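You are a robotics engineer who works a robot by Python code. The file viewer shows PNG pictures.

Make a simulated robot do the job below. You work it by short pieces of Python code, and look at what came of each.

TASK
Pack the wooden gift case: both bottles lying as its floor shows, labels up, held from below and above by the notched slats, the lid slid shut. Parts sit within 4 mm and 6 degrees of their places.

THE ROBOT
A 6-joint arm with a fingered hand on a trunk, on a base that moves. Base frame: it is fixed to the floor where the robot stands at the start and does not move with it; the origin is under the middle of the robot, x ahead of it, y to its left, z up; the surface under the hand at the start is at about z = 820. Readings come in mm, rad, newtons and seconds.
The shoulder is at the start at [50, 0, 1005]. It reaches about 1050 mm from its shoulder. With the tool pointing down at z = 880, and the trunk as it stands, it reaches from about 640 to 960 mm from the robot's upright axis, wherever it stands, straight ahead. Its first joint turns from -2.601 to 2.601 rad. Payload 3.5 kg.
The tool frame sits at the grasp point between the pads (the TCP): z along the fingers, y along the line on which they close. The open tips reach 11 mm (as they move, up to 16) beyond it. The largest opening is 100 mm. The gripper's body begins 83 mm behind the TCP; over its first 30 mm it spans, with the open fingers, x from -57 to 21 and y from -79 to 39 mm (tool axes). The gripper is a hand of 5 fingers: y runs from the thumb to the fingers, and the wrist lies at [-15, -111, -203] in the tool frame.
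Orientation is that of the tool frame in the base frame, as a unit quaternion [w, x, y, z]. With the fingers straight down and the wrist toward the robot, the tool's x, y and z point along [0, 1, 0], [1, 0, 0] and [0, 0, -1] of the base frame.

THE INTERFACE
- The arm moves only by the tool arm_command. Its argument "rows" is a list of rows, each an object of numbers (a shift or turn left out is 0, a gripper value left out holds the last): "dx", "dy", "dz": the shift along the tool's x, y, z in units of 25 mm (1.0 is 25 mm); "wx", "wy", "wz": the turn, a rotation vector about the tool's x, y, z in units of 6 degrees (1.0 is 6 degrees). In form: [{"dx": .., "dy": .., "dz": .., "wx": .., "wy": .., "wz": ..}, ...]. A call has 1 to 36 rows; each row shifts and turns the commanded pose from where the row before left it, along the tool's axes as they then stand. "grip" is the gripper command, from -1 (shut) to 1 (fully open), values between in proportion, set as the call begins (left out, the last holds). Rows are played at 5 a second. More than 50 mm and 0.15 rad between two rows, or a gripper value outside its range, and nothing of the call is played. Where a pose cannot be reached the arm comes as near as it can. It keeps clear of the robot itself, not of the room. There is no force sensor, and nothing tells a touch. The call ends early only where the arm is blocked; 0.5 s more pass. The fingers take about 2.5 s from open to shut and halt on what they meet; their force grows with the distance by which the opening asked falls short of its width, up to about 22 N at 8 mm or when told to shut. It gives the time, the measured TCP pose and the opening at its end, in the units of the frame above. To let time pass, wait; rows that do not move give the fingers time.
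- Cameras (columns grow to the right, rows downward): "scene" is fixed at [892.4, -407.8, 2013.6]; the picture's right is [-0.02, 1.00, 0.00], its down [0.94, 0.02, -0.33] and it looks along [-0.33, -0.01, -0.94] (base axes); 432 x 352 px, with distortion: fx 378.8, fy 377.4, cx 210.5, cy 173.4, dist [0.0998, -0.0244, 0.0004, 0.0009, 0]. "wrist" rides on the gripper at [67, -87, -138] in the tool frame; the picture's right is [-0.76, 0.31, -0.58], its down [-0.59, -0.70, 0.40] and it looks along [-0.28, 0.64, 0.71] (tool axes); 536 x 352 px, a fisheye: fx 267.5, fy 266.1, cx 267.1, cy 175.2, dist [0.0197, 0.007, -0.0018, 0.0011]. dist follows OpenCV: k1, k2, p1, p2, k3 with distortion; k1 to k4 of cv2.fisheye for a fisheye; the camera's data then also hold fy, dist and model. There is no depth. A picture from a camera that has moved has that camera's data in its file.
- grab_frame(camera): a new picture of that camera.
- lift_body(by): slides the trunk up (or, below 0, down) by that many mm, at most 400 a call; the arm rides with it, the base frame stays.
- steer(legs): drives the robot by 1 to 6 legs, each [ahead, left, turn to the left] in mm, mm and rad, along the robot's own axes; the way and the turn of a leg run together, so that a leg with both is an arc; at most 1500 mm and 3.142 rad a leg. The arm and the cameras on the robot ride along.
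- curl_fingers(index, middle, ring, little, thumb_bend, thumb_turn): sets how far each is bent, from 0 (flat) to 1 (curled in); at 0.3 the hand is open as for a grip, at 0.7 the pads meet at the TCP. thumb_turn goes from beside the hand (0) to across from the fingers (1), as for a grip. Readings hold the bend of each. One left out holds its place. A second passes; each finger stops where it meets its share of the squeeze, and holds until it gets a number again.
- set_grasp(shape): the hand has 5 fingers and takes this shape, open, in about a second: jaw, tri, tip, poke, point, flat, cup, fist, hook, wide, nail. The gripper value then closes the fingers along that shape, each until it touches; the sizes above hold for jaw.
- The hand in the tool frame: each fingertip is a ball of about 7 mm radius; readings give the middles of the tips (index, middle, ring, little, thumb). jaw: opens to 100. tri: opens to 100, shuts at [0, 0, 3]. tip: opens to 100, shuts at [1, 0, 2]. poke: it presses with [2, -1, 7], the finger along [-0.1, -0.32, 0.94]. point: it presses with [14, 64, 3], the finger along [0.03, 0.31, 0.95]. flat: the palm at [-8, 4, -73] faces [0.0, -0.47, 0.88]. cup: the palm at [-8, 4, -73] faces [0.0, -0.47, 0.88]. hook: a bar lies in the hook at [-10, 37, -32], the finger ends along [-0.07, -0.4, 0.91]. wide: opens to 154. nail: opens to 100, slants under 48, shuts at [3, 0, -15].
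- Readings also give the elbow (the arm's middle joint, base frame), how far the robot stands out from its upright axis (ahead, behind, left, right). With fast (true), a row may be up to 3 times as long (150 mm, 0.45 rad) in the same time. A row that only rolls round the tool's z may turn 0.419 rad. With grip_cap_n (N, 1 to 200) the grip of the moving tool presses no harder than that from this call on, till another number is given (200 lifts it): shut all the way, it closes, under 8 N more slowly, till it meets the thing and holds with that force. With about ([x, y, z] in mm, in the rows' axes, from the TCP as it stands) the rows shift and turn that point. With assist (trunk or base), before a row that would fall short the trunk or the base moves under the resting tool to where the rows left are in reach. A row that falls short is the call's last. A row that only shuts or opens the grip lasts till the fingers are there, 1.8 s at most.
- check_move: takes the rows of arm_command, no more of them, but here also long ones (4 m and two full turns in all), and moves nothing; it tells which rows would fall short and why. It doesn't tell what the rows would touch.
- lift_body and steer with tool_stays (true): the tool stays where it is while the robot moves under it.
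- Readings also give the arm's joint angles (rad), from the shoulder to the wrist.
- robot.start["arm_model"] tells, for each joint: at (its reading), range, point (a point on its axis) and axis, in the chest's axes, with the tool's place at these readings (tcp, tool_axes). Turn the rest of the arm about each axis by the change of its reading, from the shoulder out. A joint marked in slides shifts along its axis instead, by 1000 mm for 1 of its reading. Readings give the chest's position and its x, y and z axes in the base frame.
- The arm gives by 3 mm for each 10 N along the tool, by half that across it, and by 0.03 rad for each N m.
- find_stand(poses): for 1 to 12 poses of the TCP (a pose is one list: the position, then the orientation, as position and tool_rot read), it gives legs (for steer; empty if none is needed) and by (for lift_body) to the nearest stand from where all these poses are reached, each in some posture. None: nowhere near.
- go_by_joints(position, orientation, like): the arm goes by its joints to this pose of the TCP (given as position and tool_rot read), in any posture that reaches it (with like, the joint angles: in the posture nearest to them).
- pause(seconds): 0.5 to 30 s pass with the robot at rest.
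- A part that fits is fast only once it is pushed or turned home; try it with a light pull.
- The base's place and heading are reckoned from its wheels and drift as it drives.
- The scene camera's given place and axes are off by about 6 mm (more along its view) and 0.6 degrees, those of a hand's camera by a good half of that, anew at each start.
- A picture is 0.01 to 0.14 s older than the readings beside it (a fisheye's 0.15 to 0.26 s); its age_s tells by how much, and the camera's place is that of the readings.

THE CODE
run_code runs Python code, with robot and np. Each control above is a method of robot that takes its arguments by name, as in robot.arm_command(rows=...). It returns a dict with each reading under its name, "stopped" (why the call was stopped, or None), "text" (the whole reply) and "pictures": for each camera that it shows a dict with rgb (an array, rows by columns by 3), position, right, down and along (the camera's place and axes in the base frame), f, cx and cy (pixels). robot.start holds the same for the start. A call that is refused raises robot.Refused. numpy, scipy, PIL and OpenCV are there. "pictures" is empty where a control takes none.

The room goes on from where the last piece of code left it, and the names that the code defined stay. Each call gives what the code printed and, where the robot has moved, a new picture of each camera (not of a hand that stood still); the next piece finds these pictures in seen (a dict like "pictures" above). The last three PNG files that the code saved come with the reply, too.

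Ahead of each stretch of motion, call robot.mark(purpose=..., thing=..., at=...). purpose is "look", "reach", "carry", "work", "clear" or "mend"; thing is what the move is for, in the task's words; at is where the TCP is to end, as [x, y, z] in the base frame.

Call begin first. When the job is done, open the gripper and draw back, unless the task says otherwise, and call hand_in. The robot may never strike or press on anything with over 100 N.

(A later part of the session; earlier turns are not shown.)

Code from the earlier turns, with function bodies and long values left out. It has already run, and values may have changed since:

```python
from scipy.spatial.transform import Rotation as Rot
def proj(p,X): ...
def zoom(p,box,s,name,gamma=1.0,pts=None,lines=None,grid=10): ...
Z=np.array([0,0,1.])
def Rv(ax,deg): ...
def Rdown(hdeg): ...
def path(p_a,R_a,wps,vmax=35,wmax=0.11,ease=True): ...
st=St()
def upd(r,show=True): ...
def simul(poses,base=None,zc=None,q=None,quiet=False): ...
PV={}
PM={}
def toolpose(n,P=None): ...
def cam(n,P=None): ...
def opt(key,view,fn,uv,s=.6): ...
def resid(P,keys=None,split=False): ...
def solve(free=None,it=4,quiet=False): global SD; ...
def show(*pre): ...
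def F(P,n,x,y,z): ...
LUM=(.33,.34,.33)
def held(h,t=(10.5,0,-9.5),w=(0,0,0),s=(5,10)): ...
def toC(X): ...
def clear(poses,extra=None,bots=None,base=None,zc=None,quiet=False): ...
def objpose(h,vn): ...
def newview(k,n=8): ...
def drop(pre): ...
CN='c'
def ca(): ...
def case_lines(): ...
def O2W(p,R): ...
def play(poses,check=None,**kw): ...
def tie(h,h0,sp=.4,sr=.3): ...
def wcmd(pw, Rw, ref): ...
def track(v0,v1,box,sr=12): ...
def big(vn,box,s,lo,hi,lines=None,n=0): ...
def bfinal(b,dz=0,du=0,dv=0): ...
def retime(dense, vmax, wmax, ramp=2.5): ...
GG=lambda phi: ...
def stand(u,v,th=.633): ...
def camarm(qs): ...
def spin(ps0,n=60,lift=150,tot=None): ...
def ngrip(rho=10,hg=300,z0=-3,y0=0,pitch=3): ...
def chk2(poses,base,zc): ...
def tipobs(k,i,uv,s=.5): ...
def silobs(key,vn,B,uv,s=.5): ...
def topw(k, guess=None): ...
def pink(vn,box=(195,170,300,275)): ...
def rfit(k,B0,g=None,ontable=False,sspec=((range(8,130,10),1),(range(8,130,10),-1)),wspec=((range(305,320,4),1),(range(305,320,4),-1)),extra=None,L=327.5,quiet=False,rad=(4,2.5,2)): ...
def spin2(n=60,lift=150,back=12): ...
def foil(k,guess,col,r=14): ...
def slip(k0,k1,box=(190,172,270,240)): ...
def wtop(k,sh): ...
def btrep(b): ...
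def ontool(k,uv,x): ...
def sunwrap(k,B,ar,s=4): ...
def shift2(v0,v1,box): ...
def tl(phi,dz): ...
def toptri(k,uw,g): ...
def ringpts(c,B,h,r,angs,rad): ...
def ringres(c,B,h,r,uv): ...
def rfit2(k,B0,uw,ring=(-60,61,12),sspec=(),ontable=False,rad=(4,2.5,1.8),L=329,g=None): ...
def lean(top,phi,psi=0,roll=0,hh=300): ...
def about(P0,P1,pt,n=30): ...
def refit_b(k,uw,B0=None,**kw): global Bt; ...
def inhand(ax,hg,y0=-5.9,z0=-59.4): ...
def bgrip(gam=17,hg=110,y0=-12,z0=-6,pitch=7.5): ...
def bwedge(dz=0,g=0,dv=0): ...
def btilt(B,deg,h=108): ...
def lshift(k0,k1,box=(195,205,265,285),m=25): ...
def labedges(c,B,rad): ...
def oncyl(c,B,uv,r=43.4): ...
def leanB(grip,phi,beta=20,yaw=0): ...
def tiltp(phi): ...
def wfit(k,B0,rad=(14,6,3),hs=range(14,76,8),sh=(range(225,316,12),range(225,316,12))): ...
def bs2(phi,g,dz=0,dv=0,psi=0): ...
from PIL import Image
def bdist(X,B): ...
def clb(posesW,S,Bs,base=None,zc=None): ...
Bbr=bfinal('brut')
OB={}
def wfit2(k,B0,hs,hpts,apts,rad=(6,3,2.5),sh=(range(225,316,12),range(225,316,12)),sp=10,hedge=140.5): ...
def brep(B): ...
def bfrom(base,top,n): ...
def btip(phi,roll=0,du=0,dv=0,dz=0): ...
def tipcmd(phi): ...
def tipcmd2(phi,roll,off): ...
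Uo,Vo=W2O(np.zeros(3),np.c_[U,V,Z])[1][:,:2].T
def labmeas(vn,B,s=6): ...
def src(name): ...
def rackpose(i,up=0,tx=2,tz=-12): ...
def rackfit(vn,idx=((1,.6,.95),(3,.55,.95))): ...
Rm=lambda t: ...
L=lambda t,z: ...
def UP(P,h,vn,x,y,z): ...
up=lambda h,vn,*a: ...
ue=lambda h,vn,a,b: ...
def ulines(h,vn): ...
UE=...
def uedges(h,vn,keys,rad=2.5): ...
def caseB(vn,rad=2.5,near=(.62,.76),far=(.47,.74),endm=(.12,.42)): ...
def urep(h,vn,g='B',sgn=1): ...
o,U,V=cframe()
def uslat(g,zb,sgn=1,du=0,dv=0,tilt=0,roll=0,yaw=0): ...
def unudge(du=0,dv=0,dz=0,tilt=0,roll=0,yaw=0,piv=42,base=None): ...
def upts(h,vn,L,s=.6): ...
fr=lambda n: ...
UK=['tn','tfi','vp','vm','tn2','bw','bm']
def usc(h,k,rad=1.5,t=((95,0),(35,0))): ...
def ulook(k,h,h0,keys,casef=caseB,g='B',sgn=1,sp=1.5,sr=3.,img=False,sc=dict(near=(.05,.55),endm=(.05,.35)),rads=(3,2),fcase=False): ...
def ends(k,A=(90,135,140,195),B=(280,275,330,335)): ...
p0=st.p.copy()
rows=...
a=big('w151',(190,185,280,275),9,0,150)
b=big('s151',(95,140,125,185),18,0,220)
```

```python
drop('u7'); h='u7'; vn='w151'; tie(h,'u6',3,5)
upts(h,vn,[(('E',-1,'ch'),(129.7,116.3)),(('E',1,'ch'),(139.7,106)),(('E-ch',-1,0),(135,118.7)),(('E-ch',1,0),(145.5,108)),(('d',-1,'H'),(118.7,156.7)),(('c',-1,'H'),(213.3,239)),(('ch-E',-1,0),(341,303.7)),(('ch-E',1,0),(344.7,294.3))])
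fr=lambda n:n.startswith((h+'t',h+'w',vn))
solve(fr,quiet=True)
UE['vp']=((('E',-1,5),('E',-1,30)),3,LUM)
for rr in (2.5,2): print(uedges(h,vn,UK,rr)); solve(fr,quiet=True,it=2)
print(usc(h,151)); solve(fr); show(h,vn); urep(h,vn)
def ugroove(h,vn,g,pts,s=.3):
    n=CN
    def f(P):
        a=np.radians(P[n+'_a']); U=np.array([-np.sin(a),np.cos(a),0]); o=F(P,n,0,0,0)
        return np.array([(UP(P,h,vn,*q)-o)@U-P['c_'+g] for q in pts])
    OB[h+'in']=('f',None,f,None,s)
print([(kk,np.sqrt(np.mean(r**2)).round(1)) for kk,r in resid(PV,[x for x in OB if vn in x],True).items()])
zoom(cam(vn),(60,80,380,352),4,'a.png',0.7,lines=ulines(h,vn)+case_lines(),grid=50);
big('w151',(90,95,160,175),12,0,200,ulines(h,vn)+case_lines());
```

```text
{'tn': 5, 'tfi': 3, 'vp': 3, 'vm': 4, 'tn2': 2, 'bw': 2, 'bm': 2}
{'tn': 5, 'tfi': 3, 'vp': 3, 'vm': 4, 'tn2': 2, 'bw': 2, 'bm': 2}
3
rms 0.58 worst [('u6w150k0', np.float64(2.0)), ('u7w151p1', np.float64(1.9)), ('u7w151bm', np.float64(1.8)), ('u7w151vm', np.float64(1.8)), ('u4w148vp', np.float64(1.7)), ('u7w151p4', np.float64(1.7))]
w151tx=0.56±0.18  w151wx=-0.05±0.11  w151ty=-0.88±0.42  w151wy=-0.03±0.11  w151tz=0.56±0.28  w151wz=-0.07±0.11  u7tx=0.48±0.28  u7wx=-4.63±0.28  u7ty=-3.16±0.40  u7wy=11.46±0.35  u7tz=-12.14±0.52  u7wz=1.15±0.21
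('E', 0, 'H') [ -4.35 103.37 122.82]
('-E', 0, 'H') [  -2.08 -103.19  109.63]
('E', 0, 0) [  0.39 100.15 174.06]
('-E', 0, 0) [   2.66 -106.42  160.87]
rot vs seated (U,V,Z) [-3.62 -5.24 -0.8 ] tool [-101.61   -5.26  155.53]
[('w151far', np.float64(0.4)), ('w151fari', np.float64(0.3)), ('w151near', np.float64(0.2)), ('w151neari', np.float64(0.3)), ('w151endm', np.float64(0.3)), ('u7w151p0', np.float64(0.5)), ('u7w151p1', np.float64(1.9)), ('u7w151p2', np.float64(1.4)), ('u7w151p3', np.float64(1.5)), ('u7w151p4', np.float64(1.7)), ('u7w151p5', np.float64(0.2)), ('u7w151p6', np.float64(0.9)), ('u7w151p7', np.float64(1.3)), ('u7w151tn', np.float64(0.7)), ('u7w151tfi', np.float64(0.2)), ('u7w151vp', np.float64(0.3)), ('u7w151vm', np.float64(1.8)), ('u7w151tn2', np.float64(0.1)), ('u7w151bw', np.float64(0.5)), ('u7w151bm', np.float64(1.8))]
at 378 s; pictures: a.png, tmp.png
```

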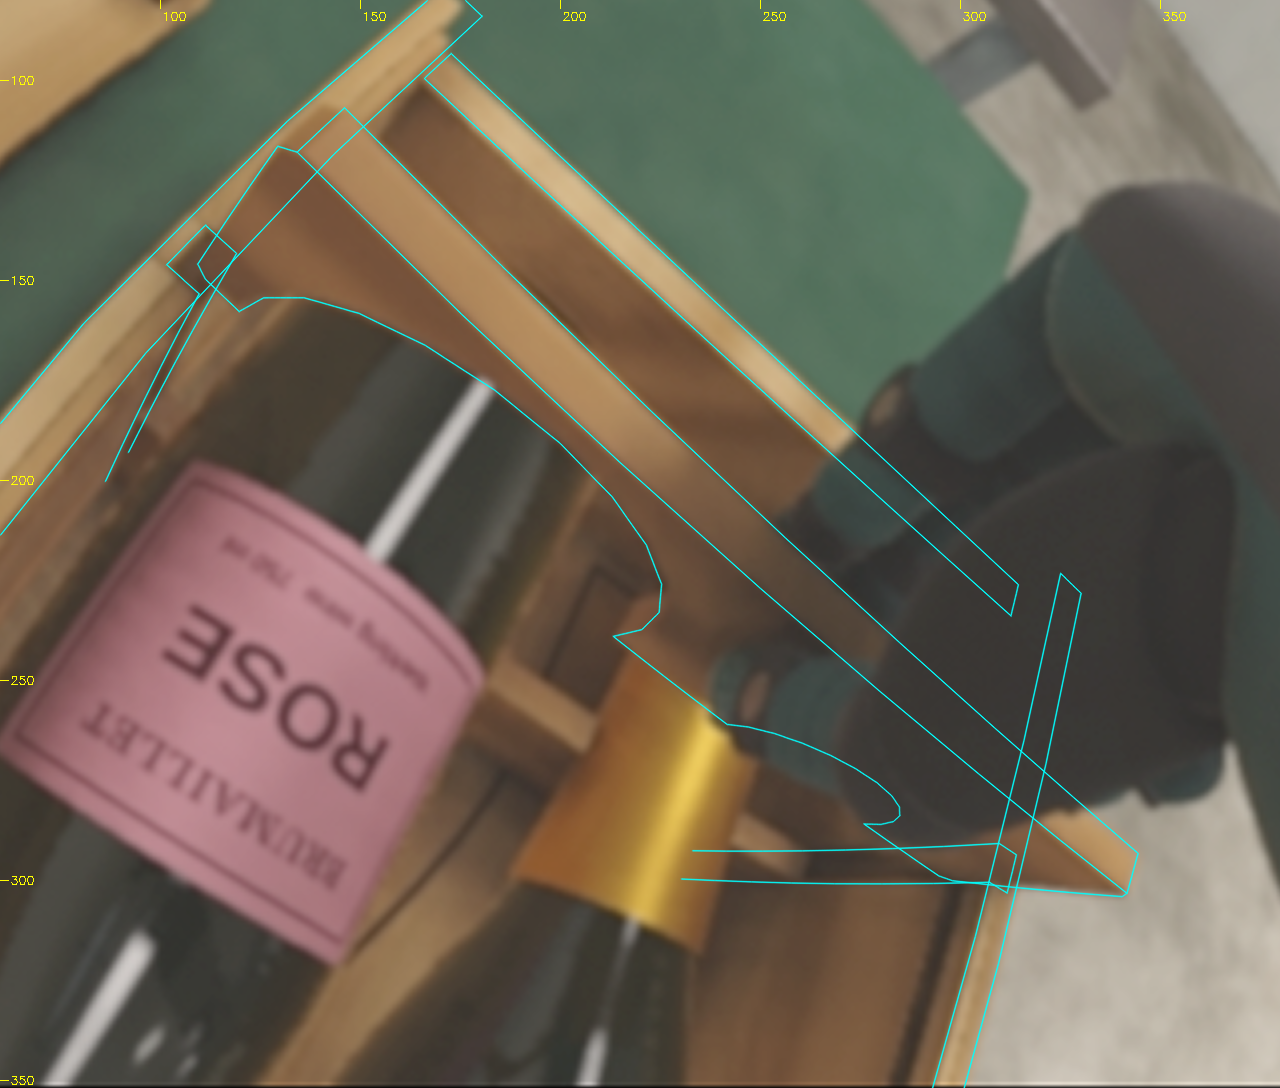

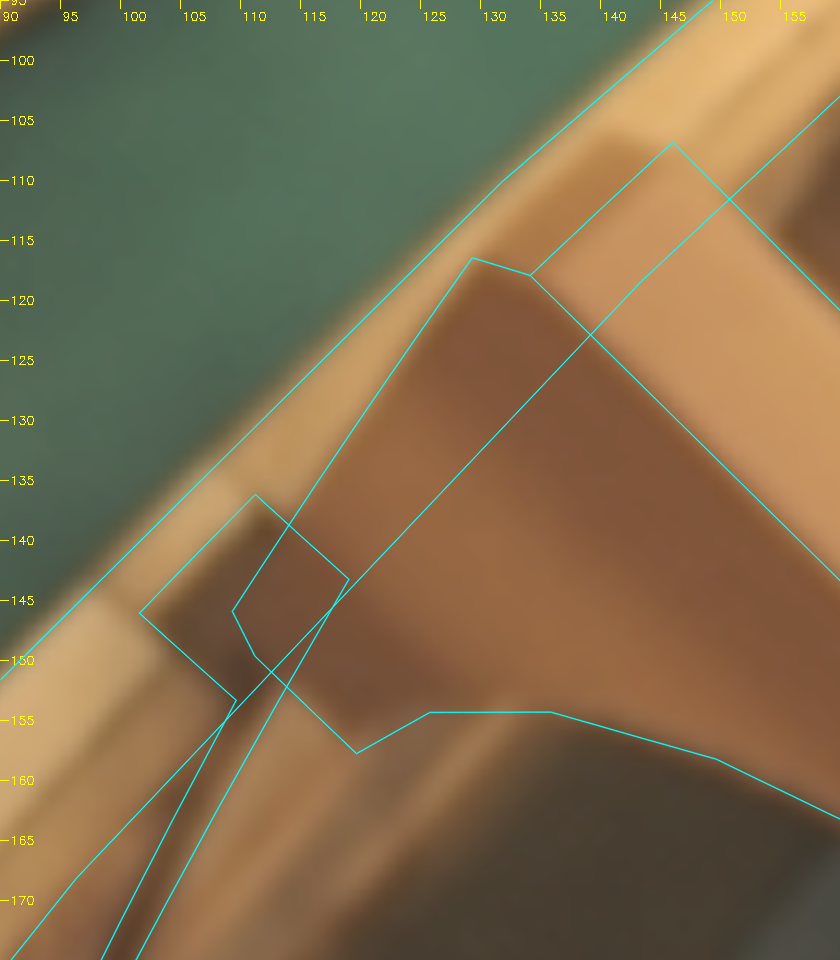

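```python
robot.mark(purpose='mend',thing='upper notched slat',at=(st.cp+3.5*Z).tolist())
p0=st.p.copy()
rows=[unudge(dz=1.5,piv=34),unudge(du=.3,dz=3,roll=.8,piv=34),unudge(du=.8,dz=3.5,roll=2.2,yaw=.25,piv=34,dv=.2),unudge(du=1.2,dz=3.5,roll=3.2,yaw=.45,tilt=.3,piv=34,dv=.4)]
play(rows,check=False)
def ulook(k,h,h0,keys,casef=caseB,g='B',sgn=1,sp=2,sr=4.,img=False,sc=True,rads=(3,2),fcase=False,tr=((('E-ch-6',-1,0),6),(('ch-E',-.5,0),7),(('c',-1,'H'),6),(('d-2',-1,'H-6'),6))):
    vn='w%d'%k; pv='w%d'%(k-1); tie(h,h0,sp,sr); fr=lambda n:n.startswith((h+'t',h+'w',vn)+((CN,) if fcase else ()))
    for a in 'xyz': PV[vn+'t'+a]+=PV[pv+'t'+a]-PM[pv+'t'+a]
    for j,(a,r) in enumerate(tr):
        q=proj(cam(pv),UP(PV,h0,pv,*a))[0]; x,y=np.round(q).astype(int); d=track(pv,vn,(x-r,y-r,x+r,y+r),8)
        print(np.round(d,2).tolist(),end=' ')
        if d[2]>.9: opt(h+vn+'k%d'%j,vn,up(h,vn,*a),q+d[:2],1.)
    solve(lambda n:n.startswith((h+'t',h+'w')),quiet=True,it=2)
    for rr in rads:
        n=(list(uedges(h,vn,keys,rr).values()),casef(vn,rr)); solve(fr,quiet=True,it=2)
    if sc: usc(h,k)
    solve(fr,it=2,quiet=True); print(n,[(kk,np.sqrt(np.mean(r**2)).round(1)) for kk,r in resid(PV,[x for x in OB if vn in x],True).items() if np.sqrt(np.mean(r**2))>1.2])
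    show(h+'t',h+'w',vn); urep(h,vn,g,sgn)
    if img: zoom(cam(vn),(60,80,380,352),4,'a.png',0.7,lines=ulines(h,vn)+case_lines(),grid=50)
# keep the solver light: forget old views
for k in range(135,151):
    for kk in [x for x in OB if ('w%d'%k) in x or ('s%d'%k) in x]: OB.pop(kk)
for j in range(1,7): drop('u%d'%j)
newview(152); ulook(152,'u8','u7',UK,img=True); ends(152,(85,125,135,185))
```

```text
t 379.6 stopped None pos [ 453.7 -659.5  978.6] err [-1.    0.16  0.05] rot err deg [-0.03  0.14 -0.08] gap 5.2
 q [1.323, 1.538, 0.0, 0.201, -0.616, -1.452, 1.215] chest [-79.7, -179.0, 1208.8] base [-80.5, -175.6, 0.665]
 tips [[5.6, 5.3, 2.3], [-10.9, 5.6, 4.2], [-23.4, -21.8, -48.6], [-32.7, -19.5, -56.1], [0.7, -13.5, 4.3]] bend [0.71, 0.7, 0.99, 1.0, 0.7, 1.0]
[-4.25, 3.0, 1.0] [-4.75, 1.5, 0.97] [-1.25, -1.75, 0.97] [-0.5, -1.25, 0.92] ([5, 3, 3, 4, 2, 0, 2], [4, 4, 2, 2, 4]) [('u8w152bm', np.float64(2.3))]
w152tx=-0.13±0.18  w152wx=-0.08±0.11  w152ty=-0.18±0.41  w152wy=0.01±0.12  w152tz=1.32±0.29  w152wz=-0.04±0.11  u8tx=0.99±0.39  u8wx=-8.20±0.41  u8ty=-4.68±0.49  u8wy=11.89±0.49  u8tz=-9.23±0.68  u8wz=1.71±0.26
('E', 0, 'H') [ -4.8  103.24 123.01]
('-E', 0, 'H') [  -2.56 -103.33  109.73]
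('E', 0, 0) [  0.48 100.   174.19]
('-E', 0, 0) [   2.73 -106.56  160.91]
rot vs seated (U,V,Z) [-3.64 -5.87 -0.81] tool [-102.56   -5.55  158.37]
at 380 s; pictures: scene, wrist, a.png, tmp.png
```

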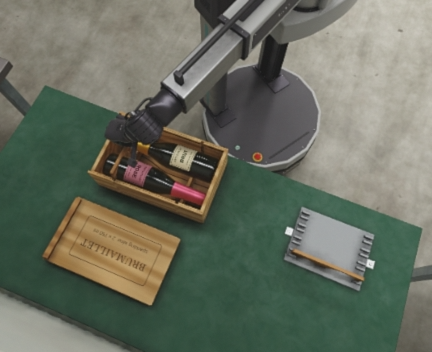

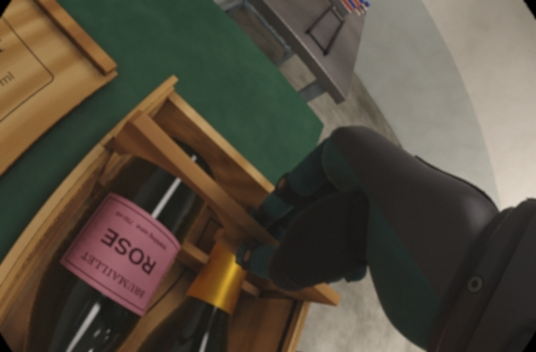

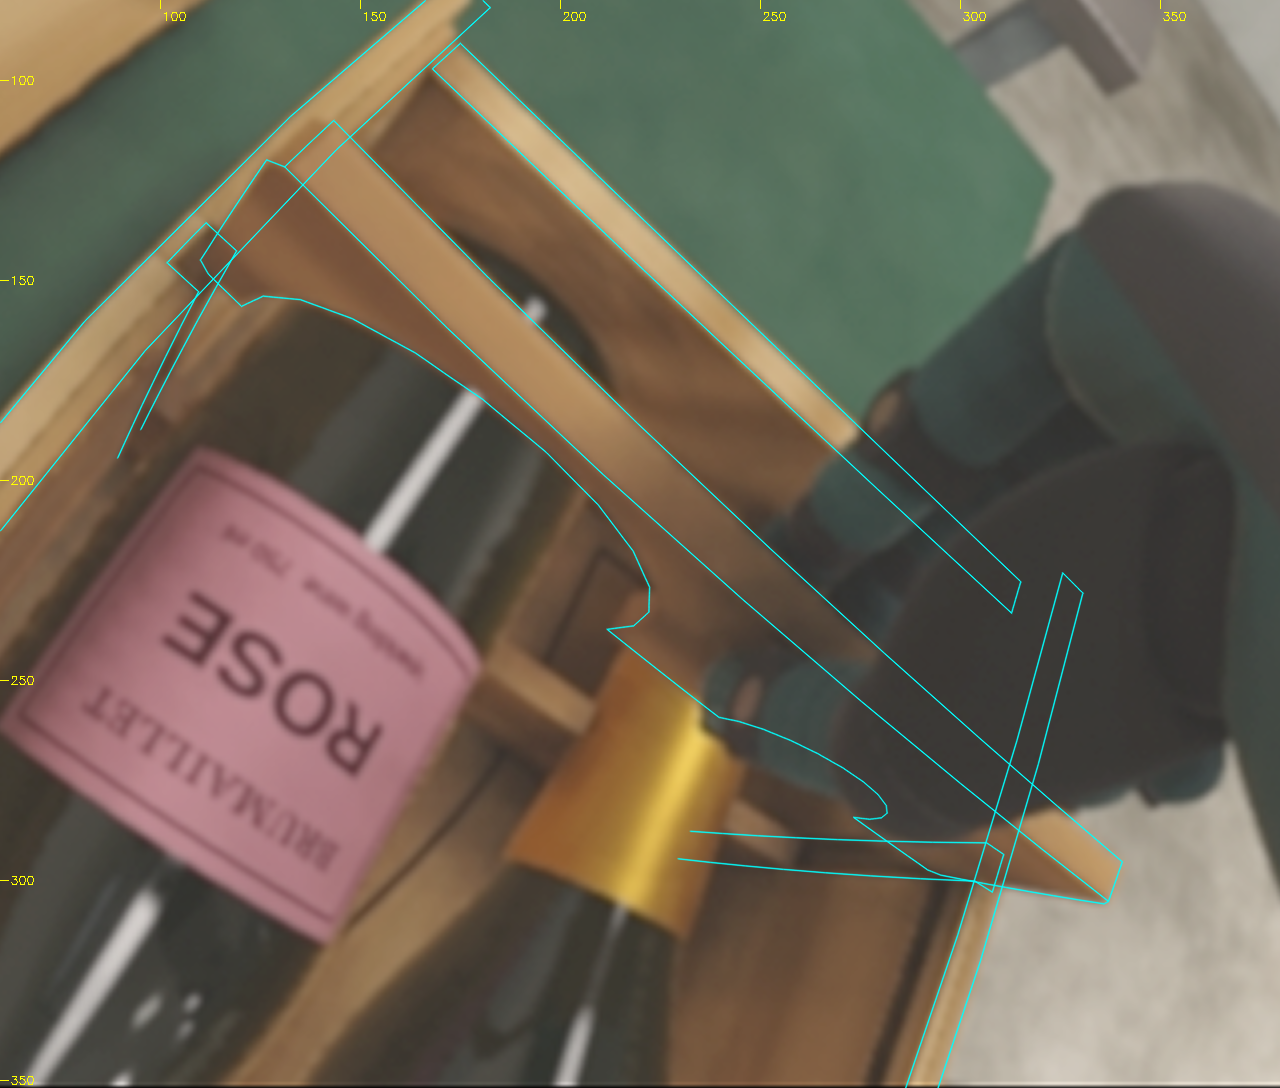

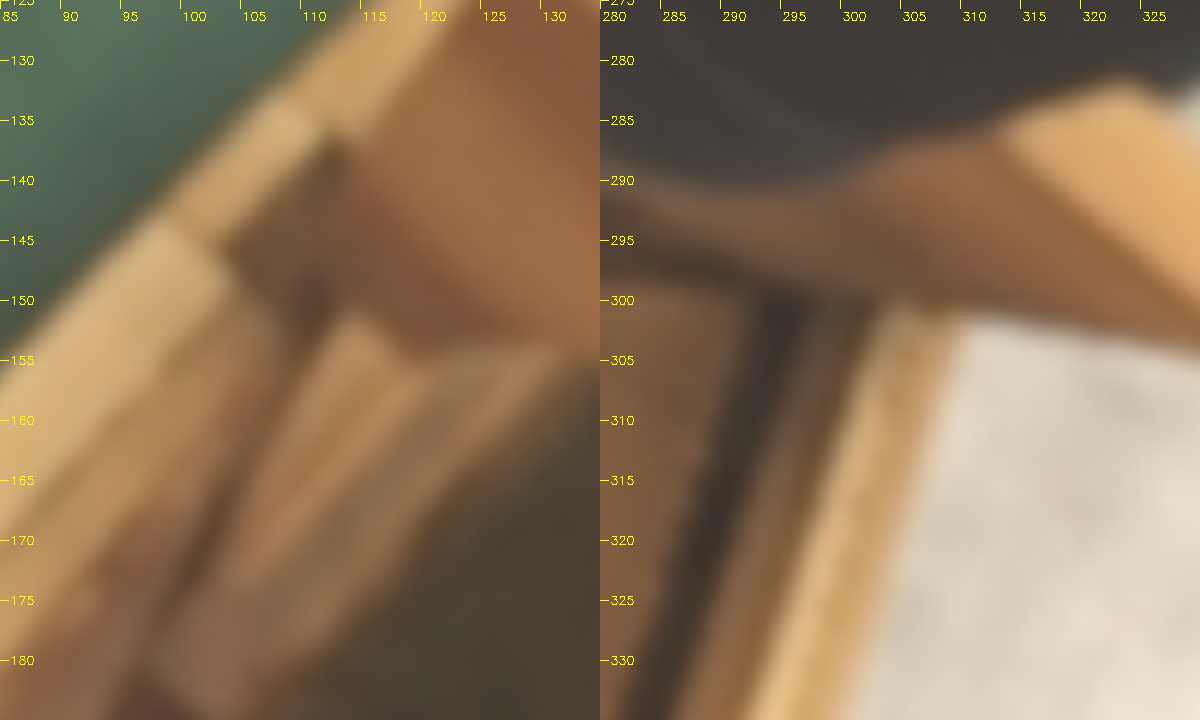

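```python
ps_,Rs_=objpose('u8','w152'); pin=ps_+Rs_@np.array([-2,0,15.5])
Rh=Rv(U,-2)@Rdown(ca()-90-.3); ph=pin-Rh@np.array([0,-.3,3.]); ph=ph+U*(.2-(toC(ph)[0]-PV['c_B']))
Pr=wcmd(ph,Rh,'w152'); print(toC(pin),toC(ph),Pr[0]-st.cp)
robot.mark(purpose='mend',thing='upper notched slat',at=Pr[0].tolist())
upd(robot.curl_fingers(index=.6,middle=.6,ring=1,little=1,thumb_bend=.59,thumb_turn=1))
newview(153); print('slat shift in scene',shift2('s152','s153',(106,156,122,180)))
ends(153,(85,125,135,185))
```

```text
[-99.81  -4.3  152.04] [-99.65  -4.41 155.04] [ 1.98  2.41 -3.34]
t 380.8 stopped None pos [ 453.3 -659.8  978.9] err [-1.4  -0.14  0.35] rot err deg [-0.03  0.14 -0.08] gap 27.3
 q [1.325, 1.538, 0.0, 0.201, -0.616, -1.45, 1.213] chest [-79.7, -179.0, 1208.8] base [-80.5, -175.6, 0.665]
 tips [[6.1, 18.8, 4.1], [-11.0, 19.2, 4.5], [-23.4, -21.8, -48.6], [-32.7, -19.5, -56.1], [-0.4, -23.1, 3.1]] bend [0.6, 0.6, 0.99, 1.0, 0.59, 1.0]
slat shift in scene (array([-0.9, -0.3]), 0.948)
at 381 s; pictures: scene, wrist, tmp.png
```

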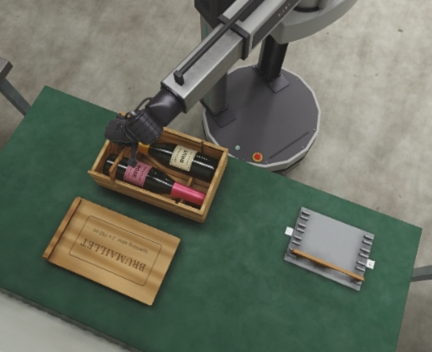

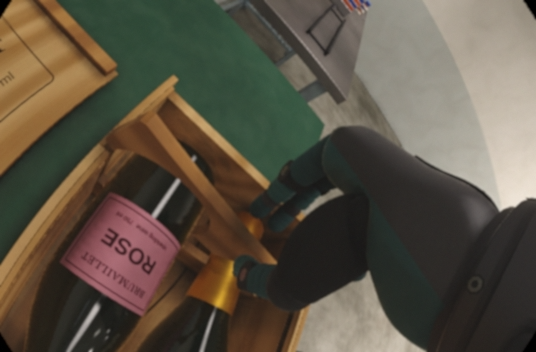

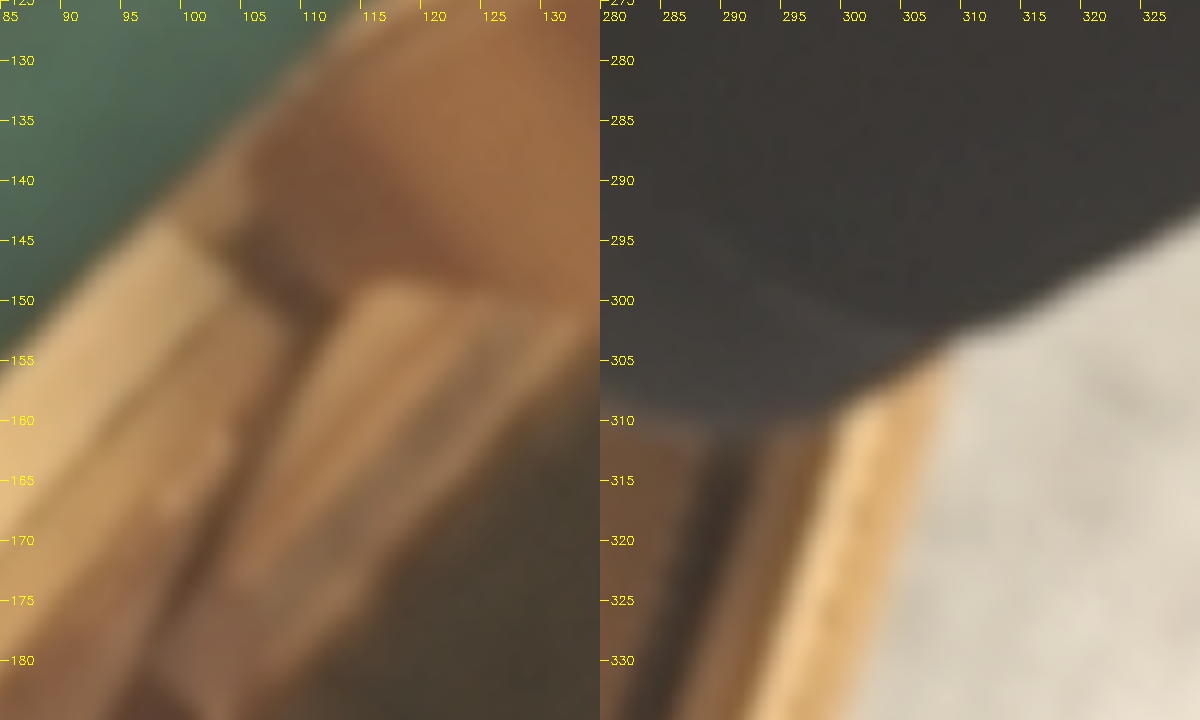

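```python
zoom(cam('w153'),(60,80,380,352),4,'a.png',0.6,grid=20);
a=big('w153',(95,95,175,175),9,0,200); b=big('s153',(95,140,135,185),16,0,220)
Image.fromarray(np.hstack([a,b])).save('b.png')
big('w153',(170,190,290,290),9,0,150);
print(labmeas('s153',bfinal('rose',-.5)),labmeas('s153',bfinal('brut',-.5)),shift2('s142','s153',(168,146,196,170)))
```

```text
(array([139.2,  71.2, 139.3,  72.5]), np.float64(-1.9583333333333428)) (array([140.3,  73.5, 140.5,  73.5]), np.float64(-0.5416666666666572)) (array([0.1, 0. ]), 0.996)
at 381 s; pictures: a.png, b.png, tmp.png
```

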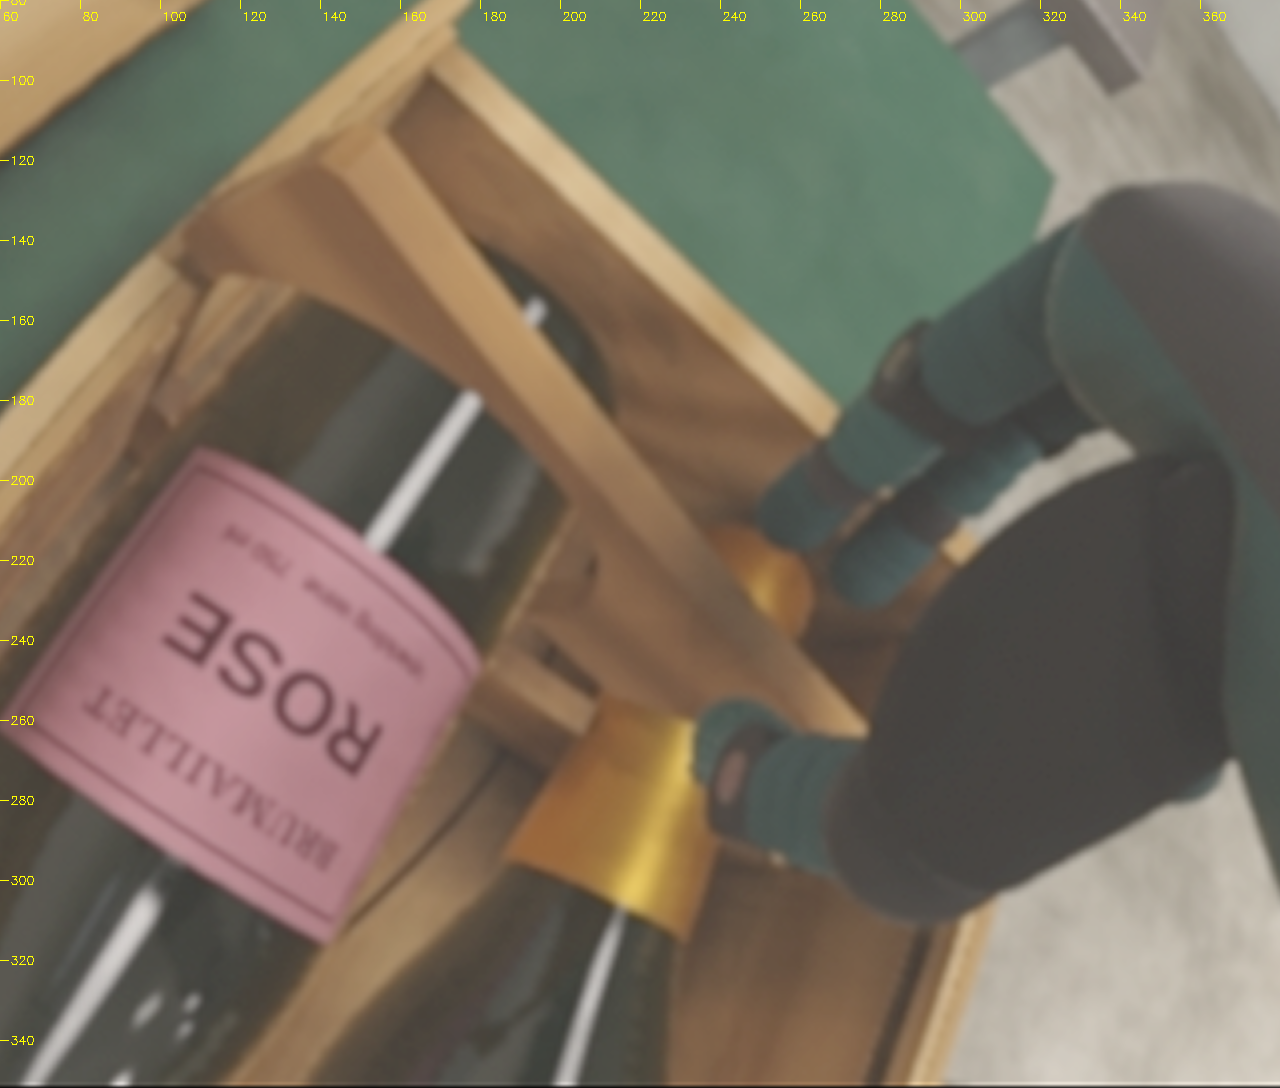

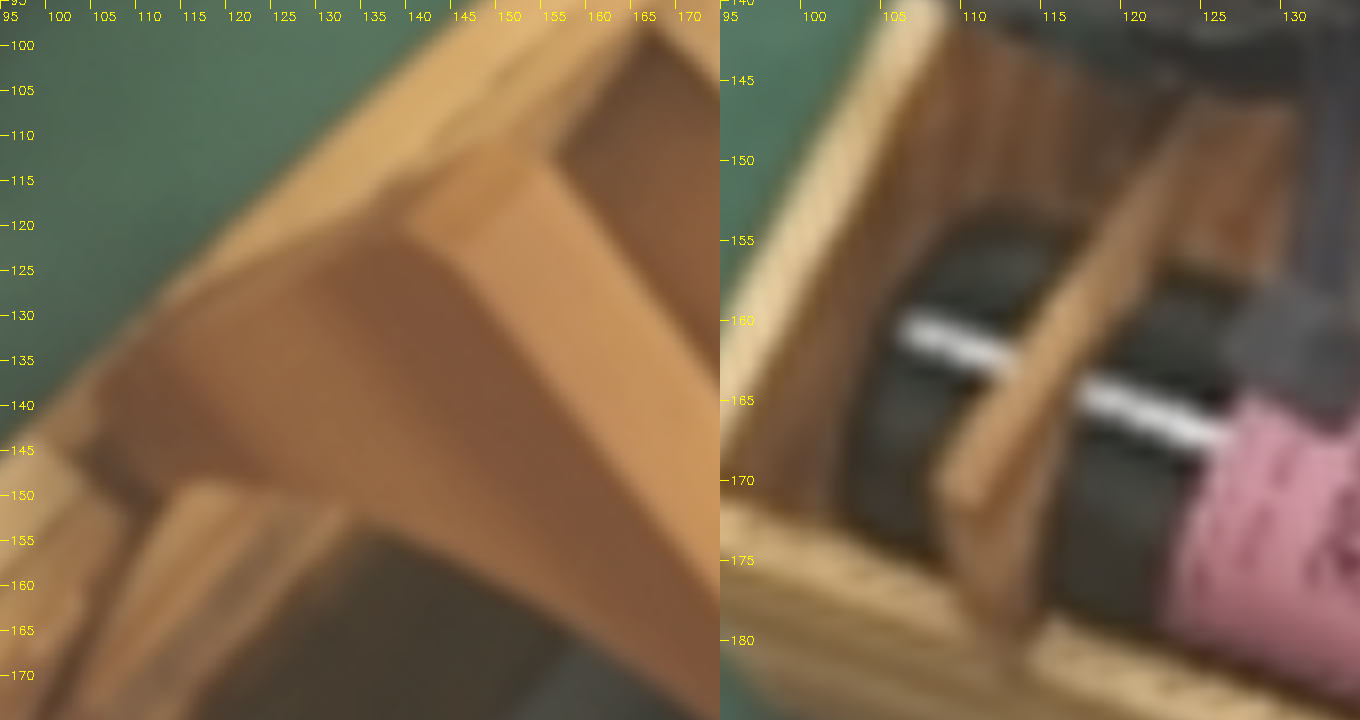

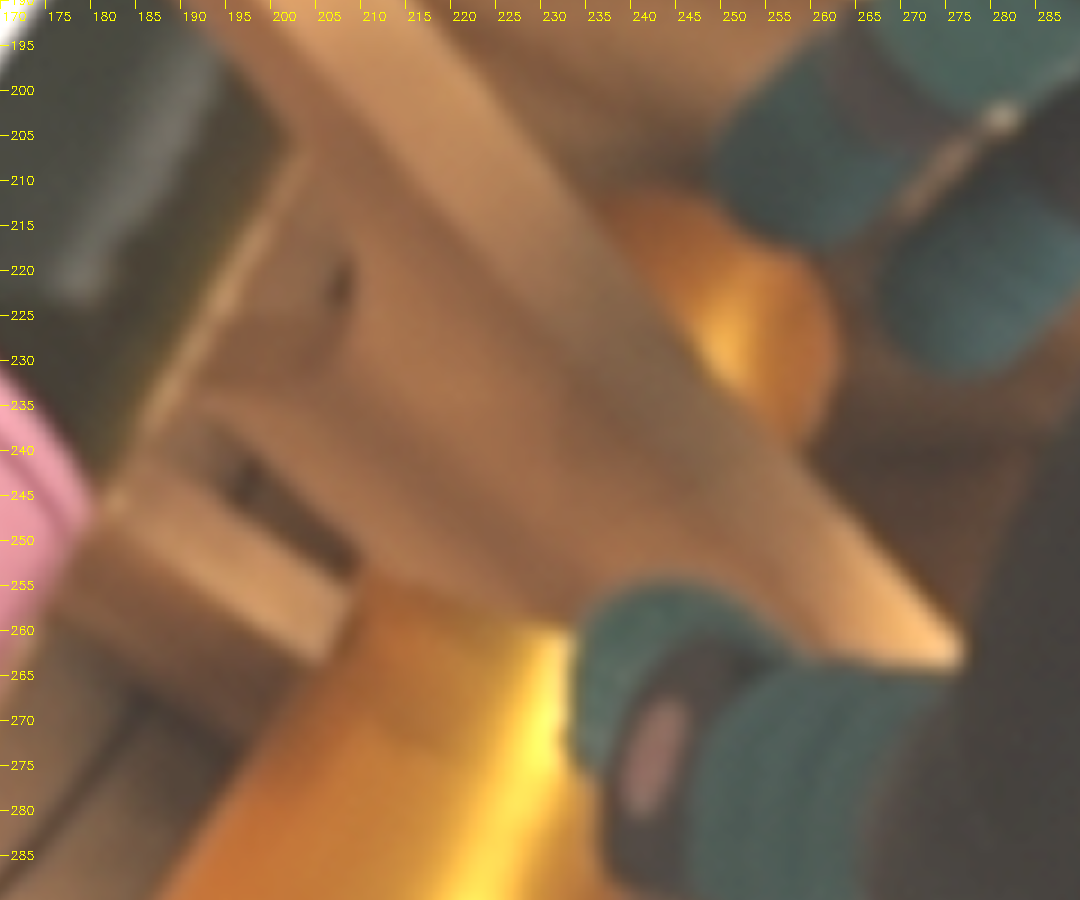

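```python
h='u9'; vn='w153'
for a in 'xyz': PV[vn+'t'+a]+=PV['w152t'+a]-PM['w152t'+a]
caseB(vn,2.5,endm=(.12,.35)); solve(lambda n:n.startswith(vn),quiet=True,it=2)
p,R=uslat('B',93,tilt=-17,dv=10,du=-2,yaw=-1); tp,tR=toolpose(vn); held(h,tR.T@(p-tp),np.degrees(Rot.from_matrix(tR.T@R).as_rotvec()),s=(15,10))
upts(h,vn,[(('E',-1,'ch'),(139,120)),(('E',1,'ch'),(148.5,110.7)),(('E-ch',-1,0),(145,124)),(('E-ch',1,0),(155,112)),(('d',-1,'H'),(113,150)),(('c',-1,'H'),(192.5,234)),(('E',-1,'H-ch'),(105.5,140))],.8)
ugroove(h,vn,'B',[('-E',0,10)],.4)
fr=lambda n:n.startswith((h+'t',h+'w'))
solve(fr,quiet=True)
UE['tf2']=(((-15,1,0),(-60,1,0)),3,LUM)
for rr in (3,2): print(uedges(h,vn,['tn','tfi','tf2','bw'],rr)); solve(fr,quiet=True,it=2)
print(usc(h,153)); solve(fr); show(h); urep(h,vn)
zoom(cam(vn),(60,80,380,352),4,'a.png',0.7,lines=ulines(h,vn)+case_lines(),grid=50);
big('s153',(95,140,135,185),16,0,220,ulines(h,vn));
```

```text
{'tn': 5, 'tfi': 3, 'tf2': 2, 'bw': 2}
{'tn': 5, 'tfi': 3, 'tf2': 2, 'bw': 2}
3
rms 0.79 worst [('u8w152bm', np.float64(2.3)), ('u7w151p1', np.float64(1.9)), ('u9w153p1', np.float64(1.8)), ('u7w151bm', np.float64(1.8)), ('u7w151vm', np.float64(1.8)), ('u7w151p4', np.float64(1.7))]
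u9tx=1.93±0.25  u9wx=-2.90±0.40  u9ty=-0.54±0.57  u9wy=23.58±0.39  u9tz=10.26±0.81  u9wz=1.38±0.23
('E', 0, 'H') [ -4.45 108.31 125.41]
('-E', 0, 'H') [ -0.7  -91.32  70.78]
('E', 0, 0) [ -3.88  94.71 175.13]
('-E', 0, 0) [  -0.13 -104.92  120.51]
rot vs seated (U,V,Z) [-15.3   -0.49  -1.12] tool [-102.84   -5.53  158.21]
at 381 s; pictures: a.png, tmp.png
```

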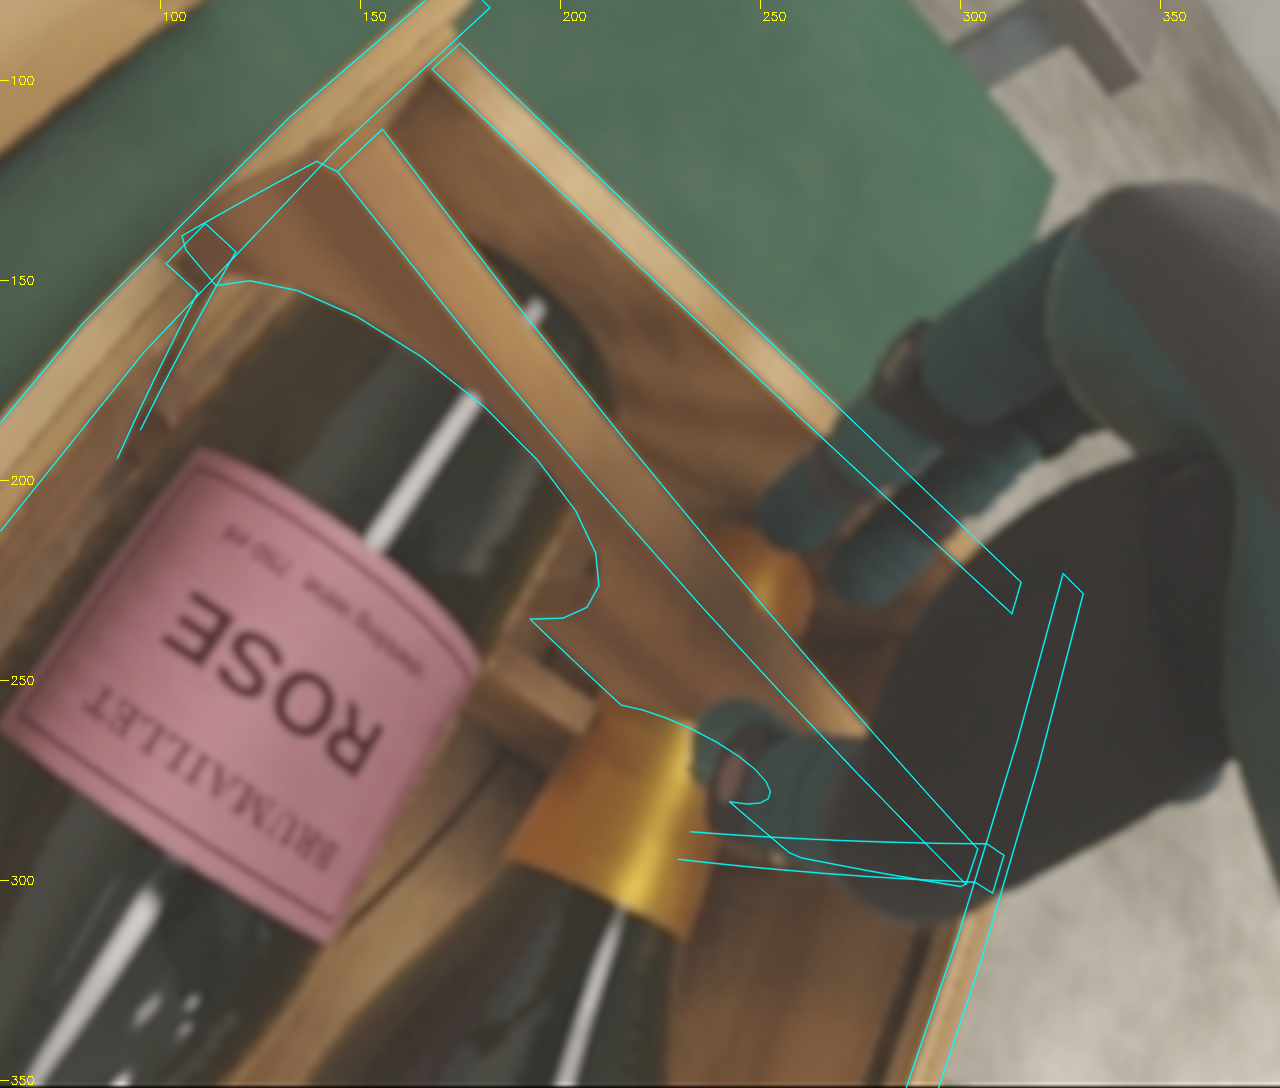

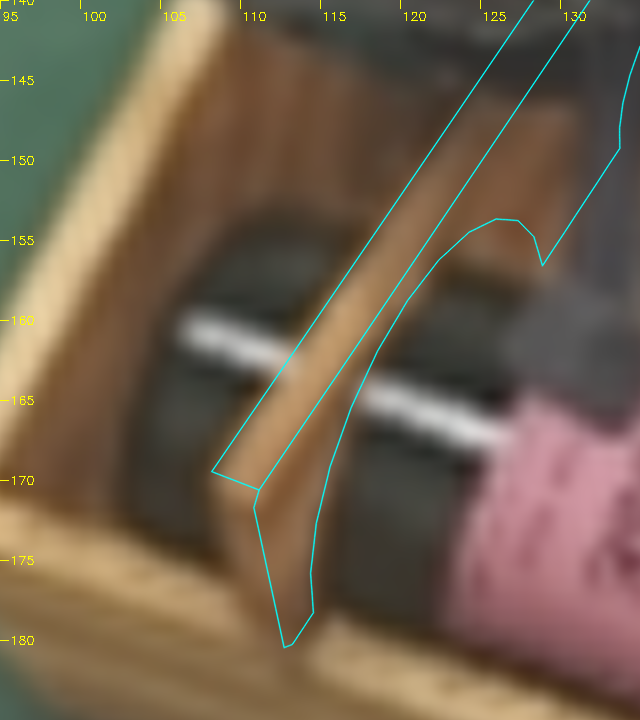

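```python
ps_,Rs_=objpose('u9','w153'); pin=ps_+Rs_@np.array([-2,0,16.])
Rh=Rv(U,-13)@Rdown(ca()-90-1.0); ph=pin-Rh@np.array([0,-.6,3.])
Pr=wcmd(ph,Rh,'w153'); print(toC(pin),toC(ph),Pr[0]-st.cp)
Rmid=Rot.from_rotvec(.8*Rot.from_matrix(Pr[1]@st.cR.T).as_rotvec()).as_matrix()@st.cR
ps=retime([(st.cp,st.cR)]+path(st.cp,st.cR,[(st.cp*.6+Pr[0]*.4,Rmid),Pr],.5,.004,ease=False),6,.075,1.5); simul(ps)
PF=np.array([[6,19,4,7],[-11,19,4,7],[0,-22,3,7],[6,36,-33,8],[-11,40,-32,8],[-25,15,-25,8],[-40,12,-30,8],[0,-33,-20,9],[0,-42,-55,13]],float)
clear([O2W(*p) for p in ps],PF,bots={}); clb([O2W(*p) for p in ps],PF,{'brut':Bbr,'rose':bfinal('rose')})
robot.mark(purpose='mend',thing='upper notched slat',at=Pr[0].tolist())
play(ps)
newview(154); print('slat shift in scene',shift2('s153','s154',(106,160,118,182)))
tp,tR=toolpose('w154'); held('u10',tR.T@(ps_-tp),np.degrees(Rot.from_matrix(tR.T@Rs_).as_rotvec()),s=(2,2)); show('u10')
zoom(cam('w154'),(60,80,380,352),4,'a.png',0.7,lines=ulines('u10','w154')+case_lines(),grid=50);
```

```text
[-101.99   -2.82  131.86] [-102.59   -3.5   134.78] [  2.02  -0.4  -23.43]
n 9 min margins [1.21 0.81 9.   0.52 2.26 0.58 1.54] min|q6| 1.1 end q [ 1.35  1.48  0.    0.14 -0.59 -1.1   1.46] max step [0.   0.01 0.   0.01 0.01 0.06 0.04]
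{'hand/case': (68.6, 8, 7), 'held/case': (48.3, 8, 1)}
{'fing/brut': (51.9, 8, 1), 'fing/rose': (36.9, 8, 0)}
t 383.0 stopped None pos [ 453.8 -661.8  955.8] err [-2.92 -1.74  0.69] rot err deg [0.05 0.12 0.22] gap 26.3
 q [1.353, 1.477, 0.0, 0.134, -0.588, -1.098, 1.454] chest [-79.8, -178.9, 1208.8] base [-80.5, -175.6, 0.665]
 tips [[6.1, 18.8, 4.1], [-11.0, 19.2, 4.5], [-23.4, -21.8, -48.6], [-32.7, -19.5, -56.1], [-0.4, -23.1, 3.1]] bend [0.6, 0.6, 0.99, 1.0, 0.59, 1.0]
slat shift in scene (array([0., 0.]), 0.996)
u10tx=1.66±0.00  u10wx=-0.79±0.00  u10ty=-1.02±0.00  u10wy=2.32±0.00  u10tz=-12.85±0.00  u10wz=0.36±0.00
at 383 s; pictures: scene, wrist, a.png
```

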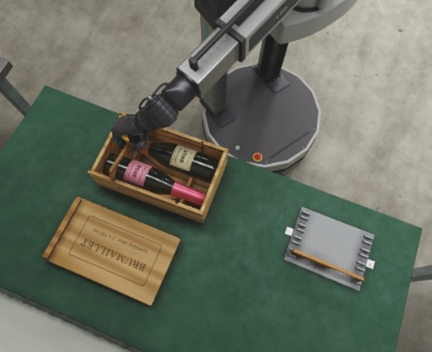

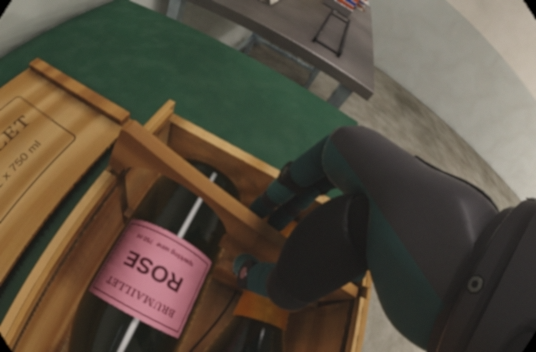

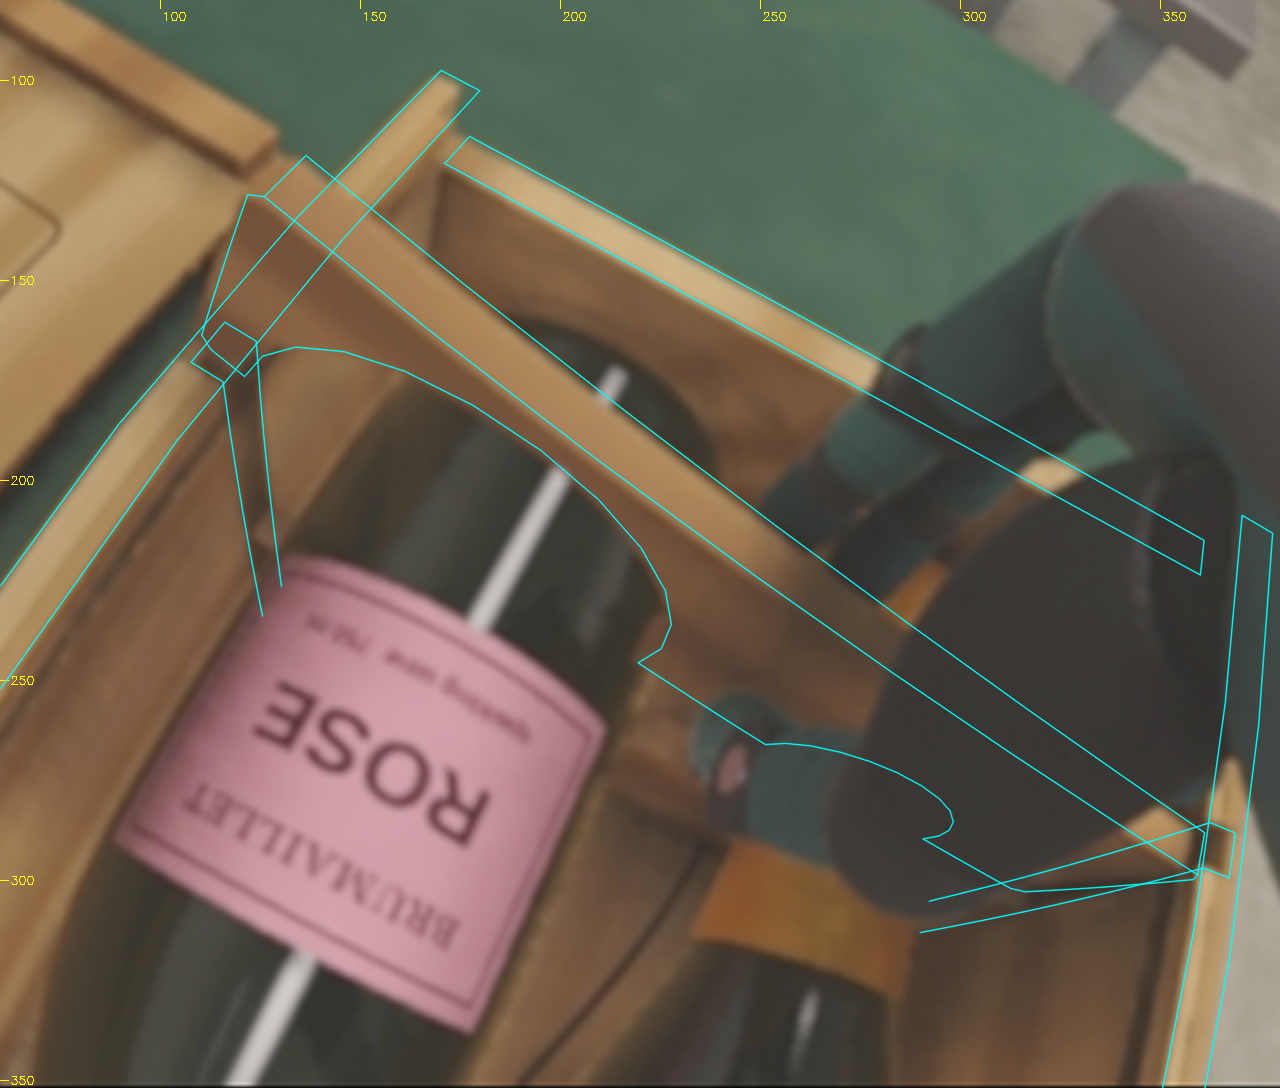

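```python
upd(robot.curl_fingers(index=.72,middle=.72,ring=1,little=1,thumb_bend=.72,thumb_turn=1))
for k in range(151,154):
    for kk in [x for x in OB if ('w%d'%k) in x or ('s%d'%k) in x]: OB.pop(kk)
drop('u7');drop('u8');drop('u9')
newview(155); ulook(155,'u11','u10',['tn','tfi','vp','tn2','bw'],img=True)
```

```text
t 384.2 stopped None pos [ 453.9 -661.8  956.3] err [-2.82 -1.74  1.19] rot err deg [0.04 0.12 0.33] gap 5.5
 q [1.353, 1.477, 0.0, 0.134, -0.588, -1.098, 1.452] chest [-79.9, -178.9, 1208.8] base [-80.4, -175.6, 0.665]
 tips [[7.0, 12.6, 3.3], [-12.5, 10.8, 5.1], [-23.4, -21.8, -48.6], [-32.7, -19.5, -56.1], [-0.3, -6.7, 3.4]] bend [0.67, 0.66, 0.99, 1.0, 0.71, 1.0]
[8.0, -8.0, 0.84] [0.0, 1.0, 1.0] [1.25, -1.0, 0.98] [0.0, 0.75, 0.91] ([0, 2, 1, 2, 1], [5, 5, 2, 2, 4]) [('u11w155tfi', np.float64(1.5))]
w155tx=1.01±0.20  w155wx=0.01±0.11  w155ty=0.29±0.41  w155wy=-0.01±0.12  w155tz=0.53±0.23  w155wz=-0.06±0.11  u11tx=1.80±0.87  u11wx=-4.16±0.54  u11ty=-3.04±0.66  u11wy=2.03±0.97  u11tz=-12.68±0.94  u11wz=0.03±0.58
('E', 0, 'H') [ -5.05 108.72 126.27]
('-E', 0, 'H') [ -2.85 -91.21  72.66]
('E', 0, 0) [ -1.46  95.44 175.96]
('-E', 0, 0) [   0.73 -104.49  122.35]
rot vs seated (U,V,Z) [-14.98  -3.89  -1.13] tool [-103.19   -3.46  136.38]
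at 384 s; pictures: scene, wrist, a.png
```

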